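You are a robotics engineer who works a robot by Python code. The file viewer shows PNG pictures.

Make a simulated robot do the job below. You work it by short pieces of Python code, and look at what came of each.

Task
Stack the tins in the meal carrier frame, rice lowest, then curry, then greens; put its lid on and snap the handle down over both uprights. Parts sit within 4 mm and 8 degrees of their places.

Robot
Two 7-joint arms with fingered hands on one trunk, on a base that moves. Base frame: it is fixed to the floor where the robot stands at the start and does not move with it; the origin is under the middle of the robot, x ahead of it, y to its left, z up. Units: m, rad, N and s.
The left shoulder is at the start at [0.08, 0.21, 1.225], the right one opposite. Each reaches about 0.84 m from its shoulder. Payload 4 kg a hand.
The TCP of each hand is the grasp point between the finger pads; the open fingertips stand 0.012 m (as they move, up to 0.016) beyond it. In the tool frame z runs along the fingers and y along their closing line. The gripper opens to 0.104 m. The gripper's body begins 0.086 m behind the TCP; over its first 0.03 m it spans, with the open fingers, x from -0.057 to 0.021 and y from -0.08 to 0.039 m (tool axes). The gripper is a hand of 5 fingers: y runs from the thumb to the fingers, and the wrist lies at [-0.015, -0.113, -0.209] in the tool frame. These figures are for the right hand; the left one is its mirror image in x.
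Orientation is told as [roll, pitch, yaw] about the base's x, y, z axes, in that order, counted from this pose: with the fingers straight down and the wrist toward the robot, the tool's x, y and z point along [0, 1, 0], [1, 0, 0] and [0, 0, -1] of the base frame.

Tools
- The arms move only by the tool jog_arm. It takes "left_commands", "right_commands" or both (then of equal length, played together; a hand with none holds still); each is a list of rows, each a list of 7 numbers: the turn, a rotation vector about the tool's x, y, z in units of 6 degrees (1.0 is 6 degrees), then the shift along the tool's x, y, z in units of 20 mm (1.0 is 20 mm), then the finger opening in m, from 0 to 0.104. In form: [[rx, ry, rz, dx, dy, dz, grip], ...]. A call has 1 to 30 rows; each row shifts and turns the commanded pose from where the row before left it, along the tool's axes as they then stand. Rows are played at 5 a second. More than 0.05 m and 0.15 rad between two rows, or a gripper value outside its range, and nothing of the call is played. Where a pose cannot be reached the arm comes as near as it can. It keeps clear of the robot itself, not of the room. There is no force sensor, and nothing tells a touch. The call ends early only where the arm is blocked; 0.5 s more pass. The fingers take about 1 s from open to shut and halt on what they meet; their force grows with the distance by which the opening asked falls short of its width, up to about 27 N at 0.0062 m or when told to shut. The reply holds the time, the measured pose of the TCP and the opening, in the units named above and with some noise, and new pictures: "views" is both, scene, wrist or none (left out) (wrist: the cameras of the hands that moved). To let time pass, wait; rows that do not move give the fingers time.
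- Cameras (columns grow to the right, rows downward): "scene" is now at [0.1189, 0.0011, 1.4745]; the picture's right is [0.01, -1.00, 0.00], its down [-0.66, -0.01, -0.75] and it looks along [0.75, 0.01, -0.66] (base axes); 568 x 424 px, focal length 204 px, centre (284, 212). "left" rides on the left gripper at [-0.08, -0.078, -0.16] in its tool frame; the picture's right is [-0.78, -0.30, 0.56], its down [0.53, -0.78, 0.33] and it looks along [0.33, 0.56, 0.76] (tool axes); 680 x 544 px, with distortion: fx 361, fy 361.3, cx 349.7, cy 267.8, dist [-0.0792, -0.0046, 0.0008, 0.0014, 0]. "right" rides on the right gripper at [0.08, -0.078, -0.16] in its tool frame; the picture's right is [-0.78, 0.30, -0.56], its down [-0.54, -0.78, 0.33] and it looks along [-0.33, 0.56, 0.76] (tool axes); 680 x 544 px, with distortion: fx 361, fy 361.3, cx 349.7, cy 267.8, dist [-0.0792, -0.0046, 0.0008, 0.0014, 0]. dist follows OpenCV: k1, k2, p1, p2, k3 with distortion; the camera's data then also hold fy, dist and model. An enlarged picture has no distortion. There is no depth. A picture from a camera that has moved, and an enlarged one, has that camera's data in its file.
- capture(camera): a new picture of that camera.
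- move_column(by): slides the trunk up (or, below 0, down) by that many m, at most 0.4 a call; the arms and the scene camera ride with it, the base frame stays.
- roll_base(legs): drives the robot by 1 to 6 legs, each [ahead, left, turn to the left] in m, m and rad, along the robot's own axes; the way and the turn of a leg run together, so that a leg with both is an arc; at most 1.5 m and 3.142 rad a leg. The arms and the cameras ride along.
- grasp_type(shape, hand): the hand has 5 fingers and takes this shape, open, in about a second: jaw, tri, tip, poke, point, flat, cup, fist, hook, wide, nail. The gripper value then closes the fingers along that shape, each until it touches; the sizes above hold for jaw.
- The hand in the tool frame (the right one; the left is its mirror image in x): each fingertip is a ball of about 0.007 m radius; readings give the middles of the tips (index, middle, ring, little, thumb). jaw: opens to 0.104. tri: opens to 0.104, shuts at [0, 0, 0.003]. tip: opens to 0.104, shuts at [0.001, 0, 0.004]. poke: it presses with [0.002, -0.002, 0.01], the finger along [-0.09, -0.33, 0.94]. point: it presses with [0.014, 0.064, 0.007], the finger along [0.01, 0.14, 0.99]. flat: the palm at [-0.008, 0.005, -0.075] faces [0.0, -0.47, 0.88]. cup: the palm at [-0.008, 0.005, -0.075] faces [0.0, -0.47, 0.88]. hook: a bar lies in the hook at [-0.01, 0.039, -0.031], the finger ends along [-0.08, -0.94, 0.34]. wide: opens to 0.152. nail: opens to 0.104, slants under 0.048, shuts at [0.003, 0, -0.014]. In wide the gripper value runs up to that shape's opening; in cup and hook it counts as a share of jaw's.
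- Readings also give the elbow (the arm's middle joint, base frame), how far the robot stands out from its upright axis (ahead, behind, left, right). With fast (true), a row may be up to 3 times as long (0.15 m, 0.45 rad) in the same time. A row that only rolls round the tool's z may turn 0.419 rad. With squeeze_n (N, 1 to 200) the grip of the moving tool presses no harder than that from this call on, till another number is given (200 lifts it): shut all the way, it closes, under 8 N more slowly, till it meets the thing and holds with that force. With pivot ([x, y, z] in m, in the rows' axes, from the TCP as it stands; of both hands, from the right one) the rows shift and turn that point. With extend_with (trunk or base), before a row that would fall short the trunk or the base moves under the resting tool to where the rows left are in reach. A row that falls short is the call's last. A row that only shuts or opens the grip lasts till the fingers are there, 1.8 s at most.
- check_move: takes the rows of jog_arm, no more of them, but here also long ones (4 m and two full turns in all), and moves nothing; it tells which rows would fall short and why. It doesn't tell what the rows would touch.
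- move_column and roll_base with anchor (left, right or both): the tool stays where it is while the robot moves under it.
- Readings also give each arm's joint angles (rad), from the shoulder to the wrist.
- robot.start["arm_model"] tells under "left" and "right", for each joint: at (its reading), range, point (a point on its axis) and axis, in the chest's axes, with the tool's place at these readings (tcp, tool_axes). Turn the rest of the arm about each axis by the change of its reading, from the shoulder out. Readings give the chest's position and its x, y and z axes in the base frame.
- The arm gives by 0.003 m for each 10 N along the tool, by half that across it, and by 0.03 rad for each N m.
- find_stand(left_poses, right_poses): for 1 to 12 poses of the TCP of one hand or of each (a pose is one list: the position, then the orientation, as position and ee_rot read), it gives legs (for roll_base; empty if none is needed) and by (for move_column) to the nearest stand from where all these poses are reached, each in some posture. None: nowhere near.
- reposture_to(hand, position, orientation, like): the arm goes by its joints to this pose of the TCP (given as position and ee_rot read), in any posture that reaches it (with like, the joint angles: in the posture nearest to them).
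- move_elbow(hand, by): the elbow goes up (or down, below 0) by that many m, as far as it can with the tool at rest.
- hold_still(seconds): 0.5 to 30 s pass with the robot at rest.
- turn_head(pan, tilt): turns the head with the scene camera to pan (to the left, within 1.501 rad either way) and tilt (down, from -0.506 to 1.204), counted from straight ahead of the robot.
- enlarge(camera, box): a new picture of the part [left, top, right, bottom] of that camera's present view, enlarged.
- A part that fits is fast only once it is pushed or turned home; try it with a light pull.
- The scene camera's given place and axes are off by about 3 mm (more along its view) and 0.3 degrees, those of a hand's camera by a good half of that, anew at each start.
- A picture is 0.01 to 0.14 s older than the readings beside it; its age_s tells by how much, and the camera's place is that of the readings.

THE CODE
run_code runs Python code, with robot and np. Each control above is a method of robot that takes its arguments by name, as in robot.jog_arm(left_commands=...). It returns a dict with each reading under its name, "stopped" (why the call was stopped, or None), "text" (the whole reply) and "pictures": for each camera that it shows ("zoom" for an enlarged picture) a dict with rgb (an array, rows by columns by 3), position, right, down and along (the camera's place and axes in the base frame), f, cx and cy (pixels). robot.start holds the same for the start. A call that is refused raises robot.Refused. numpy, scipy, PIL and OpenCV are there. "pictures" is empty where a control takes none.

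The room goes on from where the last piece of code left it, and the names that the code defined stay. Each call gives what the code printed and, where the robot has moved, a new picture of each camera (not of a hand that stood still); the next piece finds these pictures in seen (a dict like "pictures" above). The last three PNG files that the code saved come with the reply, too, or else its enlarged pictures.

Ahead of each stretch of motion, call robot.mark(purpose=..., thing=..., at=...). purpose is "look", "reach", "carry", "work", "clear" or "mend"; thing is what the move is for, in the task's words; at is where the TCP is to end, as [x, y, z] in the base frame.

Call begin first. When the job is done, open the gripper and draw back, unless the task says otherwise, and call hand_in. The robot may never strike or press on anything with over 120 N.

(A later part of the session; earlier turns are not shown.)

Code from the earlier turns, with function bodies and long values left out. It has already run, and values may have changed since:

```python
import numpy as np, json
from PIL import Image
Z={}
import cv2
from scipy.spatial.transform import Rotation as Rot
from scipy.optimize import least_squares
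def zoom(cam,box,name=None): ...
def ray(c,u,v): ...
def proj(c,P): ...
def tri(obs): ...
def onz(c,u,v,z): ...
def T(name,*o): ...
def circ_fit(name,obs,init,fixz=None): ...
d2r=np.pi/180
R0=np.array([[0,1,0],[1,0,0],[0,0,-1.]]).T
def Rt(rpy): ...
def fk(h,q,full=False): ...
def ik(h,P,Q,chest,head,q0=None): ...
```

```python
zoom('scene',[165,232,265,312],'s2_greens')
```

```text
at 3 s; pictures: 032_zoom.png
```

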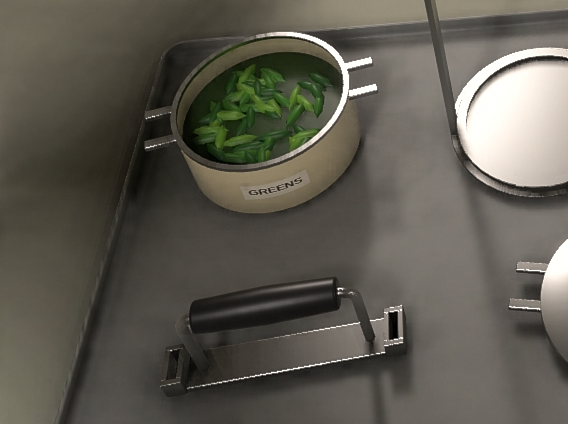

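```python
VIEW={}
for k in Z:
    cam={'s':'scene','r':'right','l':'left'}[k[0]]
    VIEW[k]=(cam,1 if k[1]=='2' else 0)
OBS={
'upL':[('s_a',71,47),('l_frame',97,191),('s2_frame',144,58),('l2_frame',180,95)],
'upR':[('s_a',249,37),('r_frame',535,100),('s2_frame',386,39),('r2_frame',48,33)],
'cLf':[('s_c',189,82),('r_curry',172,101.5),('l_frame',488,161),('s2_curry',136,87),('s2_frame',464,207),('r2_curry',132,104),('r2_frame',466,408)],
'cLn':[('s_c',189,101),('r_curry',133,144),('l_frame',522,180),('s2_curry',137,118),('s2_frame',466,237.5),('r2_curry',65,175),('r2_frame',404,473)],
'cRf':[('s_c',376,82),('r_curry',547,375),('s2_curry',373,86),('r2_curry',637,363)],
'cRn':[('s_c',378,101),('r_curry',520,421),('s2_curry',381,116),('r2_curry',595,434)],
'rfL':[('r_rice',354,64.5),('s2_curry',298,240),('r2_rice',438,28)],
'rfR':[('r_rice',431,96),('s2_curry',340,232),('r2_rice',499,37)],
'rnL':[('r_rice',223,488),('s2_rice',480,305),('r2_rice',271,432)],
'rnR':[('r_rice',314,516),('s2_rice',527,292),('r2_rice',353,428)],
'gRf':[('s_b',235,96),('l_greens',432,86),('r_frame',78,108),('s2_frame',100,230),('s2_greens',372,61),('l2_greens',461,40),('l2_frame',31,482)],
'gRn':[('s_b',241,115),('l_greens',485,112),('r_frame',55,143),('s2_frame',105,260),('s2_greens',377,88),('l2_greens',541,94)],
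'gLf':[('s_b',43,131),('l_greens',141,436),('s2_greens',145,115),('l2_greens',111,415)],
'gLn':[('s_b',45,151),('l_greens',184,472),('s2_greens',144,145),('l2_greens',173,481)],
'lLf':[('r_lid',152,95),('l_lid',47,387),('s_c',36,248),('s2_rice',23,154),('r_handle',510,457),('s2_greens',517,266)],
'lLn':[('r_lid',79,139),('l_lid',85,435),('s_c',30,272),('s2_rice',16,193),('r_handle',441,498),('s2_greens',510,303)],
'lRf':[('r_lid',602,416),('l_lid',527,111),('s_c',237,260),('s2_rice',277,175),('r2_rice',229,94)],
'lRn':[('r_lid',549,467),('l_lid',585,157),('s_c',235,285),('s2_rice',275,215),('r2_rice',173,151)],
'knob':[('r_lid',358,243),('l_lid',297,235),('s_c',134,242),('s2_rice',147,161)],
'slotR':[('l_handle',509,137),('r_handle',138,367),('s_b',262,281),('l2_handle',549,108),('s2_greens',395,324)],
'slotL':[('l_handle',151,453),('s_b',81,306),('l2_handle',114,384),('s2_greens',173,364)],
}
PRI={'scene':(0.003,0.3*d2r),'left':(0.0017,0.17*d2r),'right':(0.0017,0.17*d2r)}
CAL={c:np.zeros(6) for c in PRI}
def corr(c,p):
    R=np.array([c['right'],c['down'],c['along']]).T
    U,_,Vt=np.linalg.svd(R);R=U@Vt
    R2=R@Rot.from_rotvec(p[3:]).as_matrix()
    d=dict(c);d['position']=np.array(c['position'])+R@p[:3];d['right'],d['down'],d['along']=R2.T
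    return d
def bundle(OBS,verbose=True,extra=None):
    names=list(OBS);views=sorted({VIEW[o[0]] for n in names for o in OBS[n]})
    cams=list(PRI)
    P0=np.array([tri([(Z[k],u,v) for k,u,v in OBS[n]])[0] for n in names])
    def unpack(x):
        cal={c:x[6*i:6*i+6] for i,c in enumerate(cams)}
        vn={v:x[18+6*i:24+6*i] for i,v in enumerate(views)}
        return cal,vn,dict(zip(names,x[18+6*len(views):].reshape(-1,3)))
    keys=sorted({o[0] for n in names for o in OBS[n]})
    def f(x,det=False):
        cal,vn,P=unpack(x);r=[];info=[]
        C={k:corr(Z[k],cal[VIEW[k][0]]+vn[VIEW[k]]) for k in keys}
        for n in names:
            for k,u,v in OBS[n]:
                e=proj(C[k],P[n])[0]-[u,v]; r+=list(e/1.2); info.append((n,k,e))
        for c in cams: r+=list(cal[c][:3]/PRI[c][0])+list(cal[c][3:]/PRI[c][1])
        for v in views: r+=list(vn[v][:3]/0.0006)+list(vn[v][3:]/0.0015)
        if extra: r+=list(extra(P))
        return info if det else np.array(r)
    s=least_squares(f,np.r_[np.zeros(18+6*len(views)),P0.ravel()],loss='soft_l1',x_scale=0.001)
    cal,vn,P=unpack(s.x)
    if verbose:
        for c in cams: print(c,cal[c])
        for v in views: print(v,vn[v])
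        for n in names: print(n,P[n])
        for n,k,e in f(s.x,True):
            if np.linalg.norm(e)>2: print('  res',n,k,e.round(1))
    return cal,vn,P
CAL,VN,PT=bundle(OBS)
def C(k): return corr(Z[k],CAL[VIEW[k][0]]+VN.get(VIEW[k],np.zeros(6)))
def pose4(a,b,c,d):
    cen=(PT[a]+PT[b]+PT[c]+PT[d])/4; ax=(PT[a]+PT[b]-PT[c]-PT[d])/2
    return cen,np.degrees(np.arctan2(ax[1],ax[0]))-90,np.linalg.norm(ax),np.linalg.norm(PT[a]-PT[b])
print('curry',pose4('cLf','cLn','cRf','cRn'));print('rice',pose4('rfL','rfR','rnL','rnR'));print('greens',pose4('gLf','gLn','gRf','gRn'));print('lid',pose4('lLf','lLn','lRf','lRn'))
print('frame',pose4('upL','upL','upR','upR'));print('handle',pose4('slotL','slotL','slotR','slotR'))
```

```text
scene [-0.     -0.0002  0.0044  0.0025  0.0021 -0.0021]
left [-0.0007 -0.0005 -0.0022  0.0006 -0.0021  0.0008]
right [-0.001   0.0006  0.0005 -0.0015  0.0036  0.0002]
('left', 0) [ 0.     -0.0002 -0.0004  0.0006  0.      0.0004]
('left', 1) [-0.0001  0.0002  0.0002 -0.0004 -0.0005 -0.0002]
('right', 0) [ 0.      0.0001 -0.0003 -0.0006  0.0007 -0.0009]
('right', 1) [-0.0002 -0.0001  0.0003  0.0002 -0.0001  0.0009]
('scene', 0) [ 0.      0.      0.0001 -0.0001  0.0001 -0.0006]
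('scene', 1) [-0.     -0.0001 -0.      0.0003  0.      0.0004]
upL [0.858  0.1375 1.0663]
upR [0.8727 0.0174 1.0672]
cLf [ 0.8989 -0.028   0.9107]
cLn [ 0.8748 -0.0284  0.9107]
cRf [ 0.9009 -0.1714  0.9121]
cRn [ 0.8772 -0.1721  0.9113]
rfL [ 0.79   -0.1126  0.9117]
rfR [ 0.7959 -0.1358  0.9123]
rnL [ 0.6515 -0.1498  0.9124]
rnR [ 0.6575 -0.1733  0.9123]
gRf [0.8788 0.19   0.91  ]
gRn [0.8568 0.1822 0.9094]
gLf [0.8322 0.3251 0.9109]
gLn [0.8096 0.3175 0.9102]
lLf [0.7524 0.0827 0.8707]
lLn [0.7282 0.0847 0.8709]
lRf [ 0.7403 -0.0599  0.8719]
lRn [ 0.7163 -0.0579  0.8718]
knob [0.7339 0.0124 0.8948]
slotR [0.7112 0.1492 0.8759]
slotL [0.6871 0.2678 0.8763]
  res cLn l_frame [0.8 2.1]
  res cRf s_c [-3.3 -0.6]
  res gRf r_frame [-2.2  2. ]
  res gRf l2_greens [2.1 1.1]
  res gRf l2_frame [-80.4 -55.5]
  res gRn r_frame [-0.5  2.8]
  res slotR s2_greens [-1.5  1.4]
curry (array([ 0.8879, -0.1   ,  0.9112]), np.float64(0.8786809441203616), np.float64(0.14362930156694828), np.float64(0.024085070672234074))
rice (array([ 0.7237, -0.1429,  0.9122]), np.float64(-74.91088969568898), np.float64(0.1434166215977092), np.float64(0.023908488197469158))
greens (array([0.8444, 0.2537, 0.9102]), np.float64(19.146550921740044), np.float64(0.14305947183021042), np.float64(0.02379167354302069))
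lid (array([0.7343, 0.0124, 0.8713]), np.float64(-4.806763854865622), np.float64(0.14318051222070663), np.float64(0.02433218193668732))
frame (array([0.8654, 0.0774, 1.0668]), np.float64(6.955934040574974), np.float64(0.12098945852207277), np.float64(0.0))
handle (array([0.6992, 0.2085, 0.8761]), np.float64(11.46839591302836), np.float64(0.12104230107334626), np.float64(0.0))
at 3 s; pictures: none, as the robot has not moved
```

```python
OBS['gRf']=[o for o in OBS['gRf'] if o[0]!='l2_frame']
OBS['gRn'].append(('l2_frame',31,482))
CAL,VN,PT=bundle(OBS)
print('curry',pose4('cLf','cLn','cRf','cRn'));print('rice',pose4('rfL','rfR','rnL','rnR'));print('greens',pose4('gLf','gLn','gRf','gRn'));print('lid',pose4('lLf','lLn','lRf','lRn'))
print('frame',pose4('upL','upL','upR','upR'));print('handle',pose4('slotL','slotL','slotR','slotR'))
def T(name,*o):
    P,r=tri([(C(k),u,v) for k,u,v in o]); print(name,P,r); return P
def circ_fit(name,obs,init,fixc=None):
    def f(p):
        r=[];c=p[:2] if fixc is None else fixc
        for k,pts in obs:
            for u,v in pts:
                P=onz(C(k),u,v,p[2]); r.append(np.hypot(P[0]-c[0],P[1]-c[1])-p[3])
        return np.array(r)
    s=least_squares(f,init); print(name,s.x,'rms',np.sqrt(np.mean(s.fun**2)).round(4)); return s.x
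circ_fit('curry',[('r_curry',[(182,210),(202,152),(290,114),(400,151),(488,232),(514,310),(490,376),(400,409),(300,378),(215,305)]),
  ('r2_curry',[(119,280),(350,86),(595,285),(360,474),(200,132),(530,408)]),('s_c',[(209,90),(282,46),(355,90),(282,133)]),('l_frame',[(516,95),(600,152)])],[0.89,-0.1,0.91,0.054])
circ_fit('greens',[('l_greens',[(152,330),(185,222),(270,145),(360,119),(440,150),(470,230),(430,340),(340,412),(250,434),(180,405)]),
  ('l2_greens',[(115,260),(330,64),(547,280),(335,474)]),('s_b',[(66,125),(145,75),(218,112),(140,166)])],[0.84,0.25,0.91,0.054])
circ_fit('curry bottom',[('r_curry',[(150,320),(200,402),(280,460),(360,480),(430,458)]),('s2_curry',[(180,190),(255,220),(325,195)]),('l_frame',[(540,222),(590,233),(650,227)])],[0.89,-0.1,0.86,0.054])
circ_fit('greens bottom',[('l_greens',[(270,480),(335,496),(420,465),(490,395),(523,305)]),('s2_greens',[(215,203),(260,212),(330,185)]),('r_handle',[(120,66),(250,78),(340,62)])],[0.84,0.25,0.86,0.054])
circ_fit('frame ring inner top',[('s2_frame',[(206,295),(290,224),(376,275)]),('l_frame',[(240,430),(300,352),(385,319),(440,340)]),('l2_frame',[(300,125),(440,94),(600,130),(460,479),(330,452)]),('r_frame',[(182,340),(260,291),(370,329),(441,410)])],[0.865,0.077,0.87,0.046])
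circ_fit('frame base outer',[('l2_frame',[(133,290),(200,432),(460,527),(440,60),(300,90)]),('r_frame',[(151,355),(230,463),(365,506)]),('r2_frame',[(295,350),(260,258)]),('l_frame',[(479,370),(440,455),(320,516)])],[0.865,0.077,0.87,0.06])
circ_fit('lid',[('r_lid',[(116,255),(170,163),(300,125),(450,165),(566,320),(520,405),(390,452),(240,415),(150,340)]),
  ('l_lid',[(97,315),(170,195),(350,132),(480,165),(527,245),(450,365),(280,434),(150,410)])],[0.73,0.014,0.87,0.054])
circ_fit('knob top',[('r_lid',[(308,238),(355,209),(409,255),(362,280)]),('l_lid',[(249,248),(305,204),(345,225),(290,268)])],[0.734,0.012,0.895,0.012])
circ_fit('knob bottom',[('r_lid',[(312,290),(360,316),(400,300)]),('l_lid',[(255,297),(285,307),(335,285)]),('s2_rice',[(147,201)])],[0.734,0.012,0.88,0.012],fixc=PT['knob'][:2])
T('slotR top near outer',('l_handle',557,147),('r_handle',141,403),('l2_handle',621,142))
T('slotR top near inner',('l_handle',525,174),('r_handle',87,383),('l2_handle',579,167))
T('slotR top far outer',('l_handle',493,98),('r_handle',187,349),('l2_handle',519,51))
T('slotR top far inner',('l_handle',461,125),('r_handle',139,331),('l2_handle',477,77))
T('slotR bottom near outer',('l_handle',567,169),('r_handle',154,437))
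zs=PT['slotR'][2]
print([onz(C('l2_handle'),u,v,zs) for u,v in [(501,81),(524,68),(597,134),(576,148)]])
zu=PT['upL'][2]
print('tip',[onz(C('l2_frame'),u,v,zu) for u,v in [(151,86),(171,73),(209,102),(189,115)]])
print('tip',[onz(C('r2_frame'),u,v,zu) for u,v in [(21,43),(52,13),(76,23),(45,53)]])
T('grip R end',('l_handle',395,125),('l2_handle',490,175),('s2_greens',338,293))
T('grip L end',('l_handle',160,335),('l2_handle',190,368),('s2_greens',190,318))
```

```text
scene [-0.0001 -0.0002  0.0044  0.0026  0.0022 -0.0021]
left [-0.0006 -0.0004 -0.0022  0.0006 -0.0023  0.0008]
right [-0.001   0.0005  0.0005 -0.0016  0.0037  0.0002]
('left', 0) [ 0.     -0.0002 -0.0004  0.0006 -0.      0.0003]
('left', 1) [-0.0001  0.0002  0.0002 -0.0004 -0.0004 -0.0001]
('right', 0) [ 0.      0.0001 -0.0003 -0.0006  0.0007 -0.0009]
('right', 1) [-0.0001 -0.0001  0.0004  0.0002 -0.0001  0.001 ]
('scene', 0) [ 0.      0.      0.0001 -0.0002  0.0001 -0.0006]
('scene', 1) [-0.     -0.0001 -0.      0.0004  0.      0.0004]
upL [0.8579 0.1375 1.0664]
upR [0.8728 0.0174 1.0672]
cLf [ 0.899  -0.028   0.9107]
cLn [ 0.8749 -0.0283  0.9106]
cRf [ 0.9011 -0.1714  0.912 ]
cRn [ 0.8773 -0.1722  0.9112]
rfL [ 0.7901 -0.1126  0.9117]
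rfR [ 0.7961 -0.1358  0.9123]
rnL [ 0.6515 -0.1498  0.9123]
rnR [ 0.6576 -0.1733  0.9123]
gRf [0.8796 0.1902 0.9094]
gRn [0.8569 0.1823 0.9094]
gLf [0.8321 0.3251 0.911 ]
gLn [0.8096 0.3175 0.9103]
lLf [0.7525 0.0828 0.8706]
lLn [0.7283 0.0848 0.8709]
lRf [ 0.7405 -0.0599  0.8719]
lRn [ 0.7164 -0.0579  0.8717]
knob [0.734  0.0124 0.8948]
slotR [0.7112 0.1492 0.8759]
slotL [0.6871 0.2678 0.8764]
  res cLn l_frame [0.8 2.1]
  res cRf s_c [-3.3 -0.5]
  res gRf r_frame [-1.2  2.4]
  res gRn r_frame [-0.6  2.8]
  res slotR s2_greens [-1.5  1.4]
curry (array([ 0.8881, -0.1   ,  0.9111]), np.float64(0.871326943001975), np.float64(0.14366892414481722), np.float64(0.02409270369084901))
rice (array([ 0.7238, -0.1429,  0.9121]), np.float64(-74.91693018022835), np.float64(0.14345277265570675), np.float64(0.023914601614379544))
greens (array([0.8446, 0.2538, 0.91  ]), np.float64(19.344157430415024), np.float64(0.14309000744384007), np.float64(0.023788921067471356))
lid (array([0.7344, 0.0124, 0.8713]), np.float64(-4.798282580033771), np.float64(0.14319038056602035), np.float64(0.024341345735322425))
frame (array([0.8654, 0.0775, 1.0668]), np.float64(7.068898470047188), np.float64(0.12100006617783156), np.float64(0.0))
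handle (array([0.6992, 0.2085, 0.8762]), np.float64(11.477994811230047), np.float64(0.1210388640320507), np.float64(0.0))
curry [ 0.889  -0.1     0.9137  0.0559] rms 0.0007
greens [0.8445 0.2539 0.9138 0.0557] rms 0.0005
curry bottom [ 0.8937 -0.1003  0.8651  0.0573] rms 0.0006
greens bottom [0.8474 0.255  0.8616 0.0544] rms 0.0012
frame ring inner top [0.8667 0.0767 0.869  0.0518] rms 0.0011
frame base outer [0.8672 0.0771 0.866  0.0628] rms 0.0002
lid [0.7349 0.0126 0.8714 0.0544] rms 0.0006
knob top [0.7344 0.0124 0.8937 0.0116] rms 0.0002
knob bottom [  0.734  -12.5946   0.8753   0.0118] rms 0.0002
slotR top near outer [0.7016 0.142  0.876 ] [0.0005 0.001  0.0006]
slotR top near inner [0.6993 0.152  0.8761] [0.0001 0.0002 0.0003]
slotR top far outer [0.7233 0.1466 0.8763] [0.0002 0.0001 0.0001]
slotR top far inner [0.7213 0.1568 0.8755] [0.0006 0.0004 0.0004]
slotR bottom near outer [0.7023 0.1417 0.8613] [0.0003 0.0003]
[array([0.7191, 0.1536, 0.8759]), array([0.7199, 0.148 , 0.8759]), array([0.7038, 0.1449, 0.8759]), array([0.7026, 0.1502, 0.8759])]
tip [array([0.8619, 0.1396, 1.0664]), array([0.8621, 0.1362, 1.0664]), array([0.8544, 0.1352, 1.0664]), array([0.8542, 0.1386, 1.0664])]
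tip [array([0.8692, 0.0189, 1.0664]), array([0.8767, 0.0201, 1.0664]), array([0.8773, 0.0169, 1.0664]), array([0.8697, 0.0157, 1.0664])]
grip R end [0.7066 0.1721 0.9196] [0.0006 0.0005 0.0003]
grip L end [0.6907 0.2457 0.9223] [0.0005 0.0008 0.0011]
at 3 s; pictures: none, as the robot has not moved
```

```python
robot.mark(purpose='reach',thing='rice tin',at=[0.724,-0.143,0.897])
r=robot.grasp_type(shape='wide',hand='left'); S=r; print(r['text'])
cL=robot.capture(camera='left')['pictures']['left']
def tool(h,S=None):
    S=S or globals()['S']
    return np.array(S[h+'_position']),Rt(S[h+'_ee_rot'])
def grid_overlay(c,h,xplane,fn,scale=1.5):
    p,R=tool(h);im=cv2.resize(c['rgb'],None,fx=scale,fy=scale,interpolation=cv2.INTER_CUBIC).copy()
    im=(255*(im/255.)**0.7).astype(np.uint8)
    for y in np.arange(-0.1,0.101,0.02):
        pts=proj(c,np.array([p+R@[xplane,y,z] for z in np.linspace(-0.1,0.02,13)]))*scale
        cv2.polylines(im,[pts.astype(np.int32)],False,(255,255,0) if abs(y)>1e-6 else (255,0,0),1)
    for z in np.arange(-0.1,0.021,0.02):
        pts=proj(c,np.array([p+R@[xplane,y,z] for y in np.linspace(-0.1,0.1,21)]))*scale
        cv2.polylines(im,[pts.astype(np.int32)],False,(0,255,255) if abs(z)>1e-6 else (255,0,0),1)
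    for t in S[h+'_fingertips']:
        u=proj(c,p+R@t)[0]*scale; cv2.circle(im,tuple(u.astype(int)),3,(0,255,0),-1)
    Image.fromarray(im).save(fn)
grid_overlay(corr(cL,CAL['left']),'left',0,'g1.png')
z=zoom('scene',[110,120,240,220]); Image.fromarray(z['rgb']).save('g2.png')
```

```text
clock: 3.6
left_position: [0.8184, 0.2841, 1.1709]
left_ee_rot: [-0.001, 0.002, -0.001]
left_finger_gap: 0.151
left_shape: wide
left_fingertips: [[-0.006, 0.0822, -0.0139], [0.0112, 0.081, -0.0117], [0.0285, 0.0807, -0.015], [0.0456, 0.0768, -0.036], [-0.0004, -0.0832, -0.0144]]
left_joint angles: [0.611, 1.258, -0.449, 1.618, 0.691, -2.016, 0.248]
left_elbow: [0.5865, 0.3783, 1.116]
right_position: [0.8329, -0.2262, 1.2023]
right_ee_rot: [0.001, 0.002, -0.003]
right_finger_gap: 0.1037
right_shape: jaw
right_fingertips: [[0.0063, 0.0579, 0.0033], [-0.0107, 0.059, 0.0038], [-0.0282, 0.0591, 0.0005], [-0.0423, 0.0569, -0.0181], [0.0001, -0.0589, 0.002]]
right_joint angles: [0.499, 1.395, -0.536, 1.546, 0.731, -2.018, 0.417]
right_elbow: [0.6145, -0.36, 1.1558]
trunk travel left (down, up): [-0.6, 0.24]
robot x, y, heading: [0.2778, 0.0008, -0.003]
stands out: [0.632, 0.27, 0.447, 0.431]
chest position: [0.2856, 0.0004, 1.2239]
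chest axes: [[1.0, -0.0016, -0.003], [0.0016, 1.0, -0.0001], [0.003, 0.0001, 1.0]]
head pan, tilt: [0.01, 0.714]
at 4 s; pictures: scene, left, g1.png, g2.png
```

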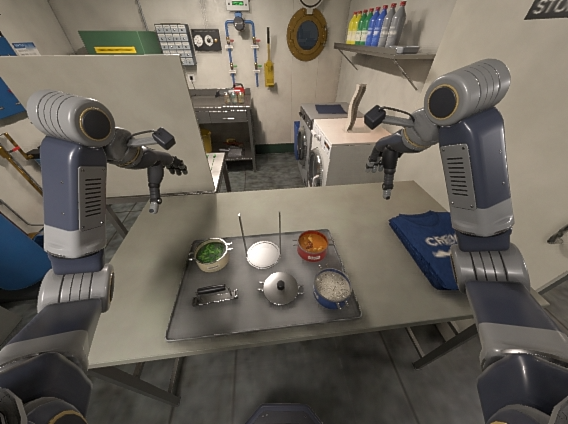

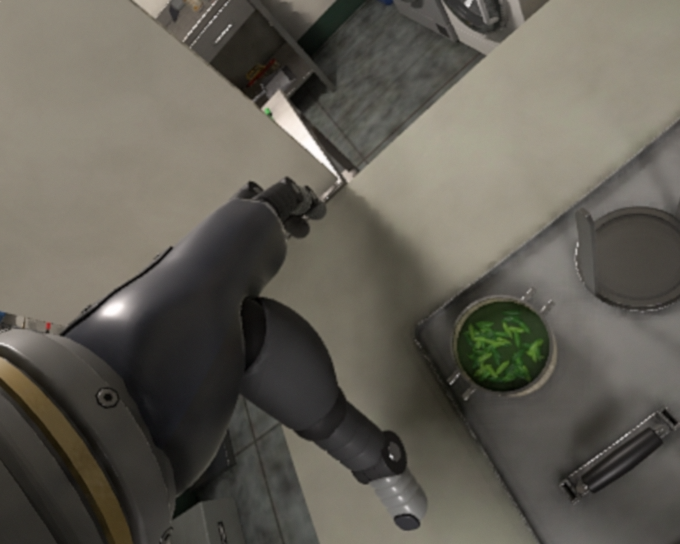

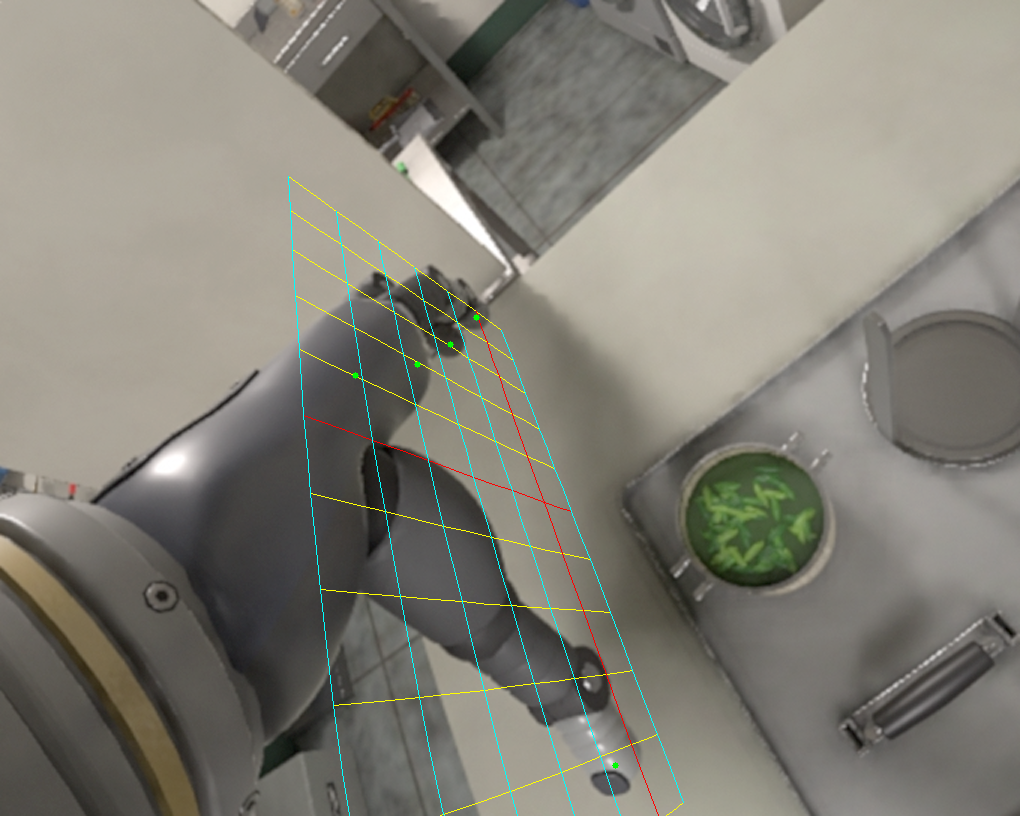

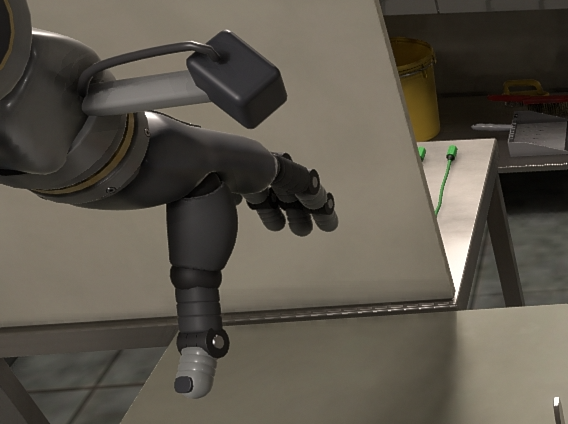

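```python
z1=zoom('left',[290,370,460,540],'t_l'); Image.fromarray(z1['rgb']).save('g0.png')
z=zoom('right',[250,340,420,490],'t_r'); Image.fromarray((255*(z['rgb']/255.)**0.7).astype(np.uint8)).save('g1.png')
z=zoom('scene',[340,135,435,206],'t_sr'); Image.fromarray((255*(z['rgb']/255.)**0.7).astype(np.uint8)).save('g2.png')
```

```text
at 4 s; pictures: g0.png, g1.png, g2.png
```

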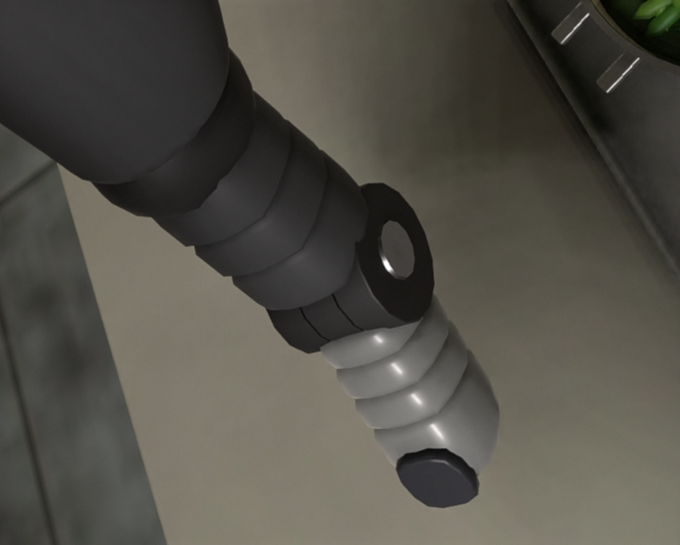

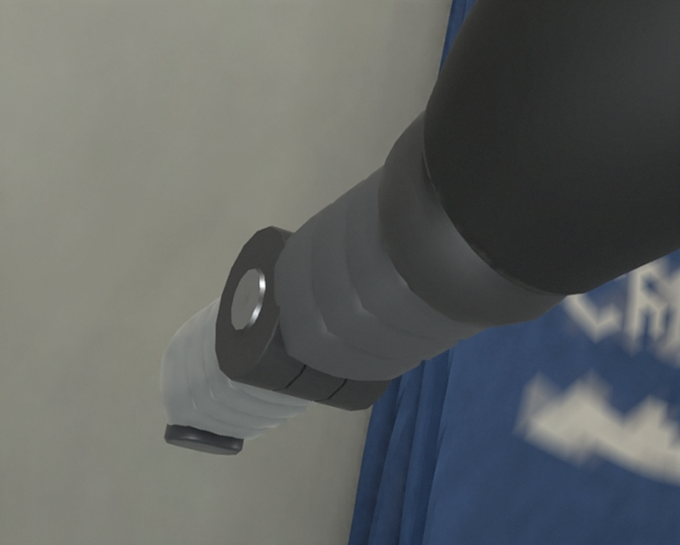

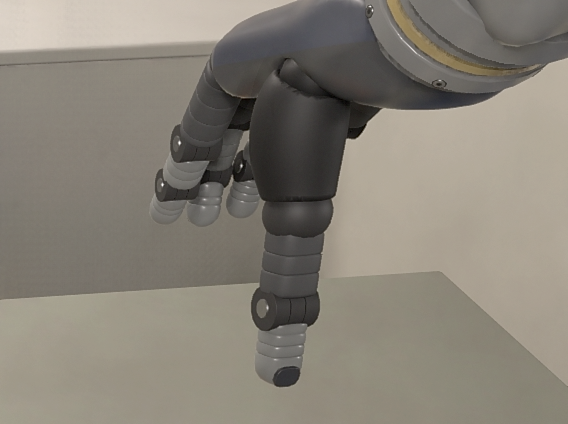

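```python
VIEW['t_l']=('left',2);VIEW['t_r']=('right',2);VIEW['t_sr']=('scene',2)
Z['t_sl']=zoom('scene',[110,120,240,220]);VIEW['t_sl']=('scene',2)
def TT(name,h,*o):
    P,r=tri([(C(k),u,v) for k,u,v in o]);p,R=tool(h);print(name,R.T@(P-p),r);return R.T@(P-p)
TT('R thumb IP cap','right',('t_r',247,298),('t_sr',263,308))
TT('R thumb nail','right',('t_r',203,437),('t_sr',287,376))
TT('R thumb MCP','right',('t_r',465,225),('t_sr',297,217))
TT('L thumb IP cap','left',('t_l',397,248),('t_sl',218,341))
TT('L thumb nail','left',('t_l',438,477),('t_sl',184,385))
TT('L thumb MCP','left',('t_l',170,120),('t_sl',197,277))
# finger joints on plane x
def onx(h,k,u,v,x):
    p,R=tool(h);o,d=ray(C(k),u,v);o=R.T@(o-p);d=R.T@d;return o+d*(x-o[0])/d[0]
print('R index PIP',onx('right','t_sr',178,144,0.015),'DIP',onx('right','t_sr',160,184,0.014),'tip',onx('right','t_sr',163,211,0.006))
circ_fit('curry level',[('r_curry',[(205,178),(265,154),(380,180),(460,255),(489,330)]),('r2_curry',[(165,205),(250,138),(360,116),(470,145),(560,235)]),('s2_curry',[(185,78),(250,52),(320,78)])],[0.89,-0.1,0.9,0.05])
circ_fit('rice level',[('r_rice',[(190,165),(285,135),(400,167),(470,240),(497,320)]),('s2_rice',[(365,108),(415,91),(490,112),(535,170)]),('s_c',[(305,212),(360,199),(420,215)])],[0.724,-0.143,0.9,0.05])
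circ_fit('greens level',[('l_greens',[(190,300),(250,210),(370,157),(430,170)]),('l2_greens',[(142,250),(190,142),(320,88),(430,110)]),('s2_greens',[(195,105),(240,62),(290,52)])],[0.8445,0.254,0.89,0.05])
circ_fit('curry rim inner',[('r2_curry',[(135,280),(350,97),(582,285),(360,461)]),('r_curry',[(194,215),(290,123),(505,310),(400,398)])],[0.89,-0.1,0.91,0.05])
```

```text
R thumb IP cap [ 0.0115 -0.0537 -0.0195] [0.0004 0.0004]
R thumb nail [ 0.0004 -0.0666  0.0017] [0.0004 0.0004]
R thumb MCP [ 0.007  -0.0448 -0.0519] [0.0006 0.0006]
L thumb IP cap [-0.0081 -0.0622 -0.0257] [0.0003 0.0003]
L thumb nail [ 0.0014 -0.0866 -0.0165] [0. 0.]
L thumb MCP [ 0.0026 -0.0417 -0.0514] [0.0001 0.0001]
R index PIP [ 0.015   0.0482 -0.034 ] DIP [ 0.014   0.0564 -0.011 ] tip [0.006  0.0634 0.0061]
curry level [ 0.8867 -0.1006  0.8997  0.0531] rms 0.0007
rice level [ 0.7225 -0.1436  0.902   0.0523] rms 0.0012
greens level [0.8474 0.2538 0.8962 0.0513] rms 0.0006
curry rim inner [ 0.8881 -0.1003  0.9154  0.0521] rms 0.0002
at 4 s; pictures: 040_zoom.png
```

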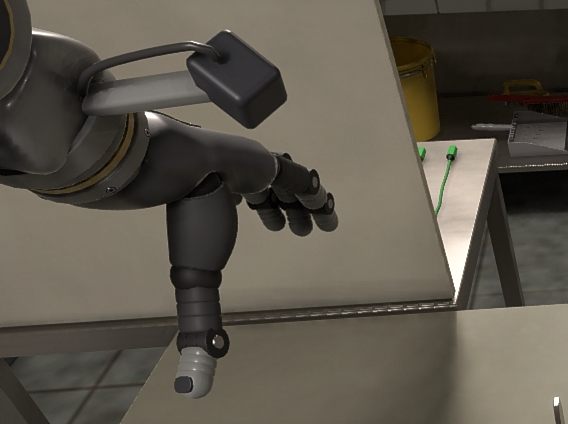

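```python
from scipy.interpolate import PchipInterpolator
def Ry(yaw,pitch=0,roll=0):
    return Rot.from_euler('z',yaw*d2r).as_matrix()@Rot.from_euler('y',pitch*d2r).as_matrix()@Rot.from_euler('x',roll*d2r).as_matrix()@R0
def plan(p0,Q0,g0,wps,vmax=0.035,wmax=0.11,n=None,ease=True):
    """wps: list of (pos,Q,grip). smooth path -> rows, poses"""
    Ps=[np.array(p0)]+[np.array(w[0],float) for w in wps]
    rv=[np.zeros(3)]+[Rot.from_matrix(w[1]@Q0.T).as_rotvec() for w in wps]
    G=[g0]+[w[2] for w in wps]
    seg=[max(np.linalg.norm(Ps[i+1]-Ps[i])/vmax,np.linalg.norm(rv[i+1]-rv[i])/wmax,1e-3) for i in range(len(wps))]
    t=np.r_[0,np.cumsum(seg)]
    f=PchipInterpolator(t,np.c_[Ps,rv,G])
    if n is None: n=int(np.ceil(t[-1]+(2 if ease else 0)))
    w=np.ones(n)
    if ease and n>=3:
        w[0]=w[-1]=0.35
        if n>=5: w[1]=w[-2]=0.75
    s=np.cumsum(w)/w.sum()*t[-1]
    rows=[];p=np.array(p0);Q=Q0;poses=[]
    for x in f(np.clip(s,0,t[-1])):
        Qn=Rot.from_rotvec(x[3:6]).as_matrix()@Q0
        rows.append([float(v) for v in np.r_[Rot.from_matrix(Q.T@Qn).as_rotvec()/(6*d2r),Q.T@(x[:3]-p)/0.02,x[6]]])
        p=x[:3];Q=Qn;poses.append((p,Q))
    return rows,poses
CMD={}
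GR={'left':0.152,'right':0.104}
def brief(r,hs=('left','right')):
    print('t',r['clock'],'stopped',r['stopped'])
    for h in hs:
        print(h,r[h+'_position'],'rpy deg',np.round(np.degrees(r[h+'_ee_rot']),2),'gap',r[h+'_finger_gap'],'q',r[h+'_joint angles'],'elbow',r[h+'_elbow'])
        print('   tips',r[h+'_fingertips'])
def go(h,wps,vmax=0.035,wmax=0.11,n=None,ease=True,check=False,frm=None,**kw):
    global S
    p0,Q0=CMD[h] if frm is None else frm
    rows,poses=plan(p0,Q0,GR[h],wps,vmax,wmax,n,ease)
    if check:
        print(len(rows),'rows',robot.check_move(**{h+'_commands':rows})['text']);return poses
    r=robot.jog_arm(**{h+'_commands':rows},views='none',**kw)
    S=r;CMD[h]=poses[-1];GR[h]=rows[-1][6]
    brief(r,(h,))
    p,Q=tool(h);print('   err mm',((p-CMD[h][0])*1000).round(1),'deg',np.degrees(Rot.from_matrix(Q@CMD[h][1].T).as_rotvec()).round(2))
    if r['stopped']: print(r['text'])
    return r
c=robot.capture(camera='left');print(c.keys())
CMD['left']=(np.array([0.819,0.2843,1.1707]),Rt([-0.001,0.003,-0.001]))
CMD['right']=(np.array([0.8328,-0.226,1.201]),Rt([0.001,0.0025,-0.003]))
RICE=np.array([0.7236,-0.1429]);RY=-74.9
Qr=Ry(RY)
off=np.array([0.008,0.003,0])   # tin centre in the left tool frame
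gR=np.r_[RICE,0.905]-Qr@off
print(gR)
wps=[([0.765,0.06,1.13],Ry(-40),0.145),(gR+[0.003,0.02,0.115],Ry(-72),0.137),(gR+[0,0,0.045],Qr,0.135)]
ps=go('left',wps,check=True)
for p,Q in ps: print(p)
```

```text
dict_keys(['stopped', 'text', 'taken', 'pictures'])
[ 0.7151 -0.1421  0.905 ]
17 rows every row is in reach
left fingertips at the last pose, as now bent (base frame): [[0.729, -0.222, 0.964], [0.745, -0.217, 0.962], [0.762, -0.213, 0.965], [0.778, -0.203, 0.986], [0.692, -0.061, 0.965]]
[0.8161 0.272  1.1705]
[0.81   0.2459 1.1691]
[0.8019 0.2117 1.1654]
[0.7939 0.1781 1.1598]
[0.7859 0.1451 1.1528]
[0.7781 0.1128 1.1448]
[0.7703 0.0812 1.1361]
[0.7625 0.0501 1.127 ]
[0.7538 0.017  1.1155]
[ 0.7447 -0.0171  1.101 ]
[ 0.7358 -0.0502  1.084 ]
[ 0.7279 -0.0801  1.0646]
[ 0.7217 -0.1048  1.0431]
[ 0.7181 -0.1222  1.0198]
[ 0.7161 -0.1339  0.99  ]
[ 0.7152 -0.1401  0.963 ]
[ 0.7151 -0.1421  0.95  ]
at 4 s; pictures: scene
```

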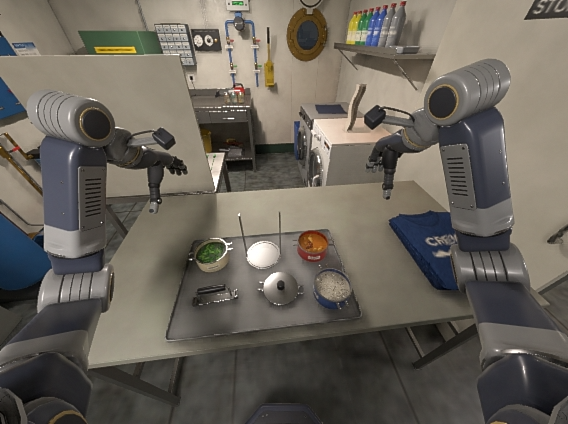

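```python
robot.mark(purpose='reach',thing='rice tin',at=[float(v) for v in gR])
r=go('left',wps)
def circle3(c,r,z,n=90): 
    a=np.linspace(0,2*np.pi,n);return np.c_[c[0]+r*np.cos(a),c[1]+r*np.sin(a),np.full(n,z)]
def draw(c,curves,fn,pts=(),gamma=0.75,scale=1):
    im=c['rgb']
    if scale!=1: im=cv2.resize(im,None,fx=scale,fy=scale,interpolation=cv2.INTER_CUBIC)
    im=np.ascontiguousarray((255*(im/255.)**gamma).astype(np.uint8))
    for cu in curves:
        cv2.polylines(im,[(proj(c,cu)*scale*16).astype(np.int32)],False,(0,255,0),1,cv2.LINE_AA,4)
    for p in pts:
        u=proj(c,p)[0]*scale;cv2.drawMarker(im,(int(round(u[0])),int(round(u[1]))),(255,0,255),cv2.MARKER_CROSS,9,1)
    Image.fromarray(im).save(fn)
def cap(cam): return corr(robot.capture(camera=cam)['pictures'][cam],CAL[cam])
def tips(h):
    p,Q=tool(h);return [p+Q@t for t in S[h+'_fingertips']]
print(np.array(tips('left')))
draw(cap('left'),[circle3(RICE,0.0555,0.9135)],'g0.png',[PT[k] for k in ['rfL','rfR','rnL','rnR','cLn','cRn']]+tips('left'),scale=1.4)
```

```text
t 8.2 stopped None
left [0.7138, -0.1423, 0.9524] rpy deg [  0.11   0.29 -74.71] gap 0.1361 q [0.073, 1.054, -1.203, 1.489, 1.04, -1.206, -0.066] elbow [0.6157, 0.2469, 1.0717]
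   tips [[-0.0054, 0.0742, -0.0074], [0.011, 0.075, -0.0068], [0.0271, 0.0751, -0.01], [0.0445, 0.0709, -0.0299], [0.0008, -0.0757, -0.0073]]
   err mm [-1.3 -0.2  2.4] deg [ 0.31 -0.04  0.19]
[[ 0.7281 -0.2153  0.9594]
 [ 0.7442 -0.2118  0.9588]
 [ 0.7597 -0.2077  0.9621]
 [ 0.7754 -0.1991  0.982 ]
 [ 0.6946 -0.0691  0.9601]]
at 8 s; pictures: scene, left, g0.png
```

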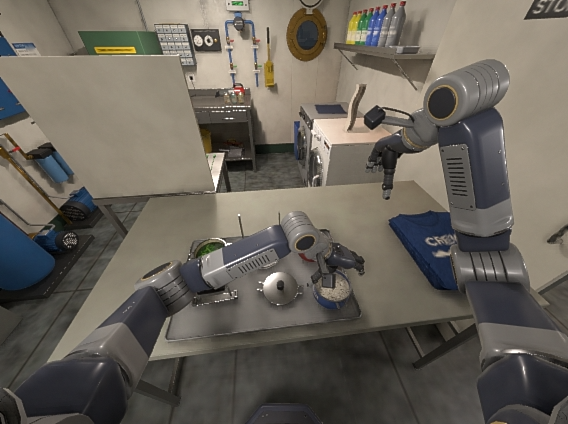

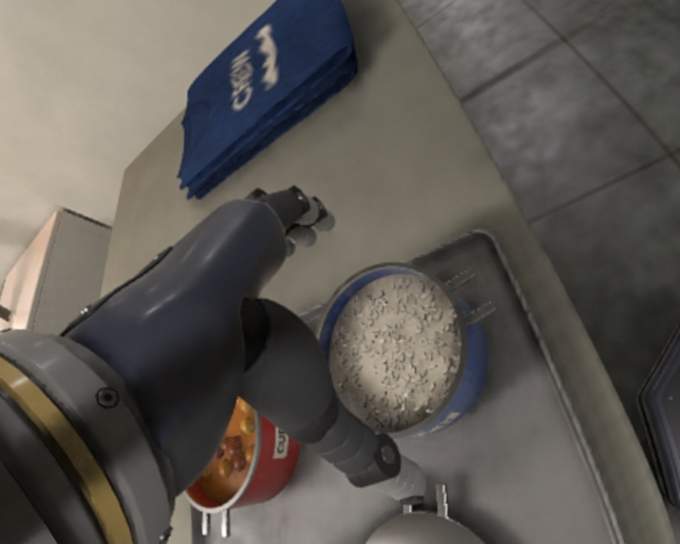

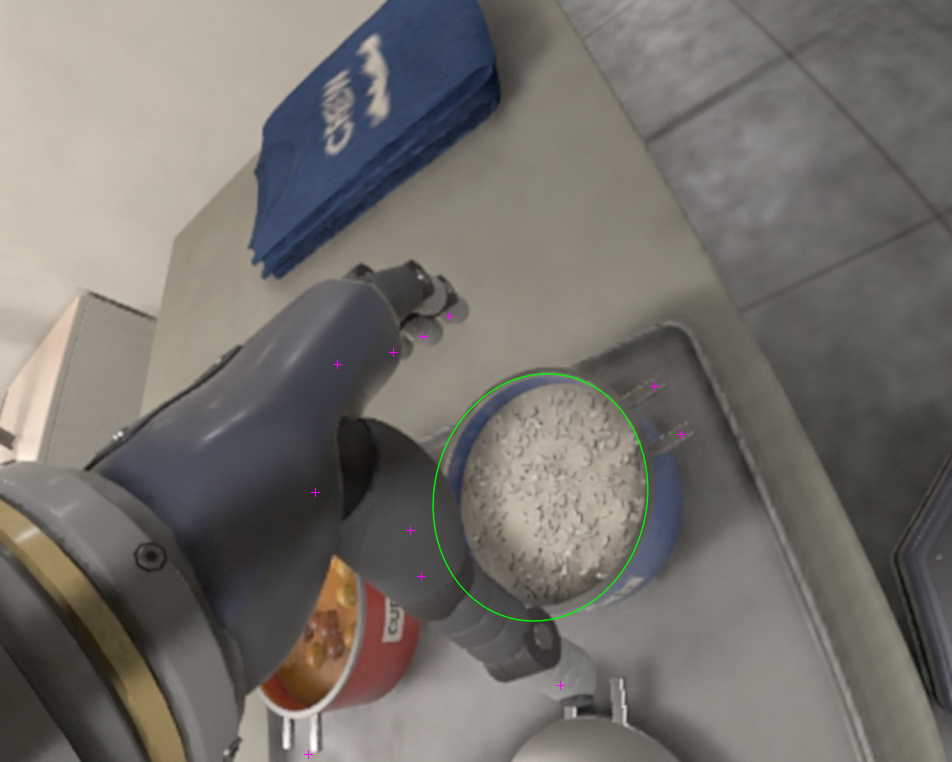

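```python
def zz(cam,box,name,vid,fn=None,gamma=0.75):
    z=zoom(cam,box,name);VIEW[name]=(cam,vid)
    if fn: Image.fromarray((255*(z['rgb']/255.)**gamma).astype(np.uint8)).save(fn)
    return z
z=zz('left',[380,235,520,347],'l3_a',3,'g0.png');print(z['age_s'])
zz('left',[180,440,470,544],'l3_b',3,'g1.png')
zz('left',[245,170,360,262],'l3_c',3,'g2.png')
POSE={('left',3):tool('left')};TIPS={('left',3):np.array(S['left_fingertips'])}
```

```text
0.051
at 8 s; pictures: g0.png, g1.png, g2.png
```

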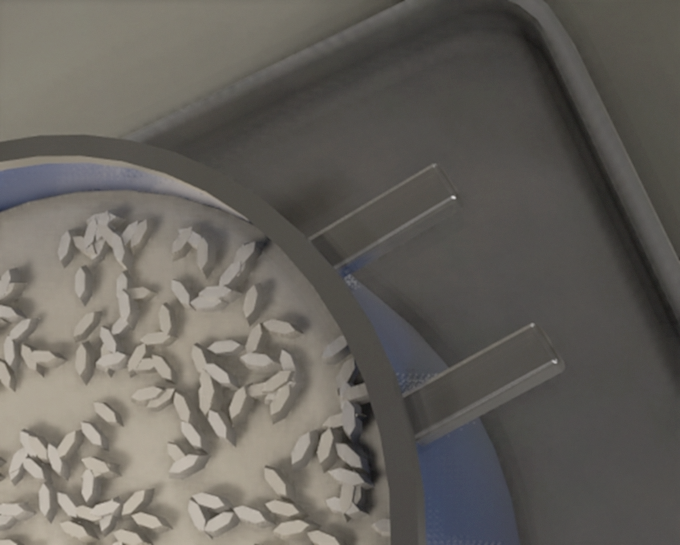

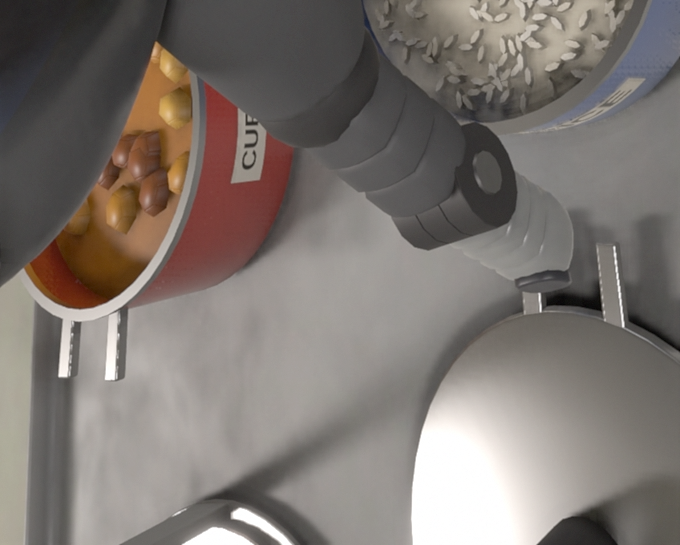

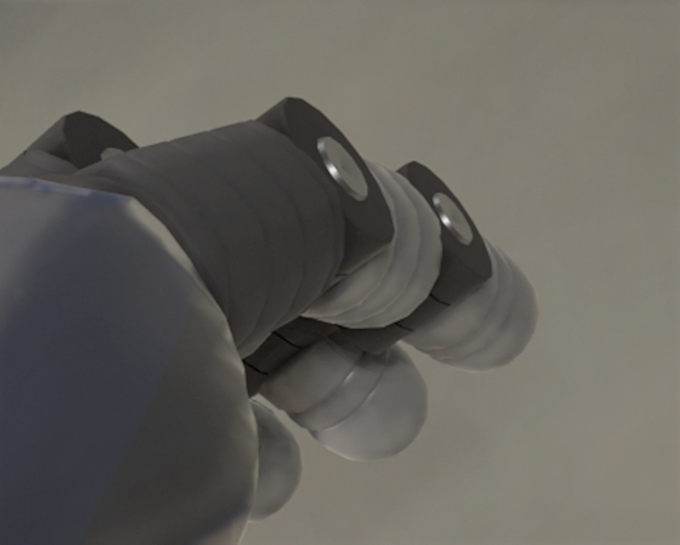

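```python
OBS['rnR'].append(('l3_a',445,181));OBS['rnL'].append(('l3_a',544,343))
OBS['cLf'].append(('l3_b',64,377));OBS['cLn'].append(('l3_b',111,379));OBS['lRn'].append(('l3_b',606,244))
p,Q=POSE[('left',3)]
for nm,k,uv,t in [('idx','l3_c',(478,312),TIPS[('left',3)][0]),('mid','l3_c',(368,401),TIPS[('left',3)][1]),('ring','l3_c',(247,465),TIPS[('left',3)][2])]:
    print(nm,'raw',proj(Z[k],p+Q@t),'cal',proj(C(k),p+Q@t),uv)
for n in ['rnR','rnL','cLf','cLn','lRn']:
    k,u,v=OBS[n][-1];print(n,'raw',proj(Z[k],PT[n]),'cal',proj(C(k),PT[n]),(u,v))
print(Z['l3_a']['position'],p+Q@[-0.08,-0.078,-0.16],Z['l3_a']['f'])
CAL2,VN2,PT2=bundle(OBS)
```

```text
idx raw [[437.3068 325.5993]] cal [[449.0175 333.5667]] (478, 312)
mid raw [[327.9772 407.8059]] cal [[340.638  414.9131]] (368, 401)
ring raw [[203.8969 476.482 ]] cal [[217.7464 482.9719]] (247, 465)
rnR raw [[412.4749 192.4886]] cal [[415.7134 196.3791]] (445, 181)
rnL raw [[510.1607 359.831 ]] cal [[512.5611 362.2016]] (544, 343)
cLf raw [[ 46.167  385.5153]] cal [[ 53.3163 382.0344]] (64, 377)
cLn raw [[ 92.953  388.9766]] cal [[ 99.8323 385.3433]] (111, 379)
lRn raw [[588.8546 254.3666]] cal [[591.3681 251.8232]] (606, 244)
[ 0.6143 -0.0893  1.1127] [ 0.616  -0.089   1.1126] 1710.7
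scene [-0.0004  0.0008  0.0025  0.0015  0.0014 -0.0011]
left [-0.0016  0.0015 -0.0031 -0.0001 -0.0015  0.0017]
right [-0.0017  0.0018 -0.0003 -0.002   0.0019  0.0004]
('left', 0) [ 0.0001 -0.0001 -0.0006  0.0004  0.0001  0.0006]
('left', 1) [ 0.      0.0001  0.0003 -0.0003 -0.0002 -0.0003]
('left', 3) [-0.0003  0.0002 -0.     -0.0001 -0.0002  0.0001]
('right', 0) [ 0.      0.0002 -0.0005 -0.0007  0.0006 -0.0008]
('right', 1) [-0.0002 -0.0001  0.0004  0.0002 -0.0002  0.0009]
('scene', 0) [ 0.      0.0001  0.0001 -0.0002  0.0001 -0.0006]
('scene', 1) [-0.     -0.      0.      0.0003  0.      0.0005]
upL [0.8563 0.1386 1.0659]
upR [0.8708 0.0182 1.0667]
cLf [ 0.8968 -0.027   0.9101]
cLn [ 0.8727 -0.0274  0.9101]
cRf [ 0.899  -0.1706  0.911 ]
cRn [ 0.8752 -0.1713  0.9103]
rfL [ 0.7879 -0.1117  0.9109]
rfR [ 0.7938 -0.1349  0.9115]
rnL [ 0.6492 -0.149   0.9118]
rnR [ 0.6554 -0.1724  0.9113]
gRf [0.8777 0.1915 0.9087]
gRn [0.8549 0.1836 0.9087]
gLf [0.8302 0.3266 0.9105]
gLn [0.8076 0.319  0.9098]
lLf [0.7503 0.0839 0.87  ]
lLn [0.726  0.086  0.8703]
lRf [ 0.7381 -0.059   0.8713]
lRn [ 0.7139 -0.057   0.871 ]
knob [0.7317 0.0135 0.8942]
slotR [0.7089 0.1505 0.8754]
slotL [0.6849 0.2693 0.8761]
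  res cLn r_curry [ 0.3 -2.2]
  res cLn l_frame [0.9 2. ]
  res cRf s_c [-3.2 -0.5]
  res gRf r_frame [-1.   2.4]
  res gRn r_frame [-0.4  2.8]
  res slotR s2_greens [-1.4  1.4]
at 8 s; pictures: none, as the robot has not moved
```

```python
for i in range(4):
    c=robot.capture(camera='left')['pictures']['left'];print(c['position'],c['right'],c['along'],c['age_s'])
print(robot.capture(camera='left')['text'])
def camR(c): 
    R=np.array([c['right'],c['down'],c['along']]).T;U,_,Vt=np.linalg.svd(R);return U@Vt
for h in ['left','right']:
    c=robot.start['pictures'][h];p,Q=tool(h,robot.start);print(h,Q.T@(c['position']-p));print(Q.T@camR(c))
for h,k in [('left','t_l'),('right','t_r'),('left','l3_a')]:
    pass
p,Q=POSE[('left',3)];c=Z['l3_a'];print(Q.T@(c['position']-p));print(Q.T@camR(c))
```

```text
[ 0.6143 -0.0893  1.1127] [-0.8273  0.0839 -0.5555] [ 0.4686 -0.4425 -0.7646] 0.051
[ 0.6143 -0.0893  1.1127] [-0.8273  0.0839 -0.5555] [ 0.4686 -0.4425 -0.7646] 0.051
[ 0.6143 -0.0893  1.1127] [-0.8273  0.0839 -0.5555] [ 0.4686 -0.4425 -0.7646] 0.051
[ 0.6143 -0.0893  1.1127] [-0.8273  0.0839 -0.5555] [ 0.4686 -0.4425 -0.7646] 0.051
taken
left [-0.0793 -0.0798 -0.1603]
[[-0.7757  0.5352  0.3345]
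 [-0.296  -0.7766  0.5562]
 [ 0.5574  0.3324  0.7608]]
right [ 0.0797 -0.0776 -0.1614]
[[-0.7752 -0.5361 -0.3342]
 [ 0.2971 -0.7763  0.556 ]
 [-0.5575  0.3317  0.761 ]]
[-0.0817 -0.0782 -0.1601]
[[-0.777   0.5337  0.3338]
 [-0.2962 -0.7779  0.5542]
 [ 0.5554  0.3317  0.7625]]
at 8 s; pictures: none, as the robot has not moved
```

```python
MT={'left':np.array([-0.08,-0.078,-0.16]),'right':np.array([0.08,-0.078,-0.16])}
Ml=np.array([[-0.7760,0.5349,0.3342],[-0.2964,-0.7770,0.5555],[0.5568,0.3319,0.7614]]);U,_,Vt=np.linalg.svd(Ml);Ml=U@Vt
Mr=np.diag([-1,1,1])@Ml@np.diag([-1,1,1])
MR={'left':Ml,'right':Mr}
def ctool(h,c=None):
    if c is None: c=robot.capture(camera=h)['pictures'][h]
    Q=camR(c)@MR[h].T;return np.array(c['position'])-Q@MT[h],Q
KNOWN={}
p,Q=ctool('left',Z['l3_c'])
for nm,uv,t in [('f3i',(478,312),[-0.0058,0.0745,-0.0074]),('f3m',(368,401),[0.011,0.075,-0.0066]),('f3r',(247,465),[0.0278,0.075,-0.01])]:
    KNOWN[nm]=(p+Q@np.array(t),'l3_c',uv)
def bundle(OBS,verbose=True):
    names=list(OBS);views=sorted({VIEW[o[0]] for n in names for o in OBS[n]}|{VIEW[v[1]] for v in KNOWN.values()})
    cams=list(PRI)
    P0=np.array([tri([(Z[k],u,v) for k,u,v in OBS[n]])[0] for n in names])
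    def unpack(x):
        cal={c:x[6*i:6*i+6] for i,c in enumerate(cams)}
        vn={v:x[18+6*i:24+6*i] for i,v in enumerate(views)}
        return cal,vn,dict(zip(names,x[18+6*len(views):].reshape(-1,3)))
    keys=sorted({o[0] for n in names for o in OBS[n]}|{v[1] for v in KNOWN.values()})
    def f(x,det=False):
        cal,vn,P=unpack(x);r=[];info=[]
        C={k:corr(Z[k],cal[VIEW[k][0]]+vn[VIEW[k]]) for k in keys}
        for n in names:
            for k,u,v in OBS[n]:
                e=proj(C[k],P[n])[0]-[u,v]; r+=list(e/1.2); info.append((n,k,e))
        for n,(X,k,uv) in KNOWN.items():
            c=corr(Z[k],cal[VIEW[k][0]]);e=proj(c,X)[0]-uv;r+=list(e/(0.001*c['f']/0.22));info.append((n,k,e))
        for c in cams: r+=list(cal[c][:3]/PRI[c][0])+list(cal[c][3:]/PRI[c][1])
        for v in views: r+=list(vn[v][:3]/0.0003)+list(vn[v][3:]/0.0007)
        return info if det else np.array(r)
    s=least_squares(f,np.r_[np.zeros(18+6*len(views)),P0.ravel()],loss='soft_l1',f_scale=1.5,x_scale=0.001)
    cal,vn,P=unpack(s.x)
    if verbose:
        for c in cams: print(c,cal[c])
        for v in views: print(v,vn[v])
        for n,k,e in f(s.x,True):
            if np.linalg.norm(e)>2: print('  res',n,k,e.round(1))
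    return cal,vn,P
CAL,VN,PT=bundle(OBS)
def summary():
    for n,a in [('curry',('cLf','cLn','cRf','cRn')),('rice',('rfL','rfR','rnL','rnR')),('greens',('gLf','gLn','gRf','gRn')),('lid',('lLf','lLn','lRf','lRn')),('frame',('upL','upL','upR','upR')),('handle',('slotL','slotL','slotR','slotR'))]:
        c,y,l,w=pose4(*a);print(n,c,round(y,2),round(l,4))
summary()
RICE=pose4('rfL','rfR','rnL','rnR')[0]
p,Q=ctool('left');print('tool',p,np.degrees(Rot.from_matrix(Q@R0.T).as_euler('xyz')),'cmd',CMD['left'][0],'tin in tool',Q.T@(RICE-p))
print('thumb IP',onx('left','l3_b',487,172,-0.0095))
```

```text
scene [-0.0004  0.0002  0.0019  0.0017  0.0015  0.    ]
left [-0.0019  0.0014 -0.0044  0.001  -0.0018  0.0027]
right [-0.0019  0.002  -0.0013 -0.0024  0.0025  0.0013]
('left', 0) [ 0.0001 -0.0001 -0.0002  0.0003  0.0001  0.0003]
('left', 1) [ 0.      0.0001  0.0001 -0.0001 -0.0001 -0.0002]
('left', 3) [-0.0001  0.0001 -0.     -0.0001 -0.0001  0.    ]
('right', 0) [ 0.0001  0.0001 -0.0002 -0.0002  0.0002 -0.0004]
('right', 1) [-0.0001 -0.0001  0.0001  0.0001 -0.0001  0.0004]
('scene', 0) [-0.      0.      0.     -0.0001 -0.     -0.0003]
('scene', 1) [-0.     -0.     -0.      0.0002  0.0001  0.0003]
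  res cLn r_curry [ 0.4 -2.2]
  res cLn l_frame [1.2 2.1]
  res cRf s_c [-3.3 -0.6]
  res gRf r_frame [-1.  2.]
  res gRn r_frame [-0.5  2.4]
  res slotR s2_greens [-1.4  1.4]
  res f3m l3_c [ 0.8 -4.2]
  res f3r l3_c [-5.7  3.5]
curry [ 0.8849 -0.099   0.9119] 0.88 0.1435
rice [ 0.7208 -0.1417  0.9129] -74.98 0.1433
greens [0.8423 0.2549 0.911 ] 19.22 0.1433
lid [0.7315 0.0135 0.8723] -4.95 0.1432
frame [0.8628 0.0781 1.0677] 6.68 0.121
handle [0.6966 0.2098 0.8773] 11.38 0.1212
tool [ 0.7119 -0.1424  0.9523] [  0.0415   0.3552 -74.6542] cmd [ 0.7151 -0.1421  0.95  ] tin in tool [0.0087 0.0019 0.0394]
thumb IP [-0.0095 -0.0663 -0.0311]
at 8 s; pictures: none, as the robot has not moved
```

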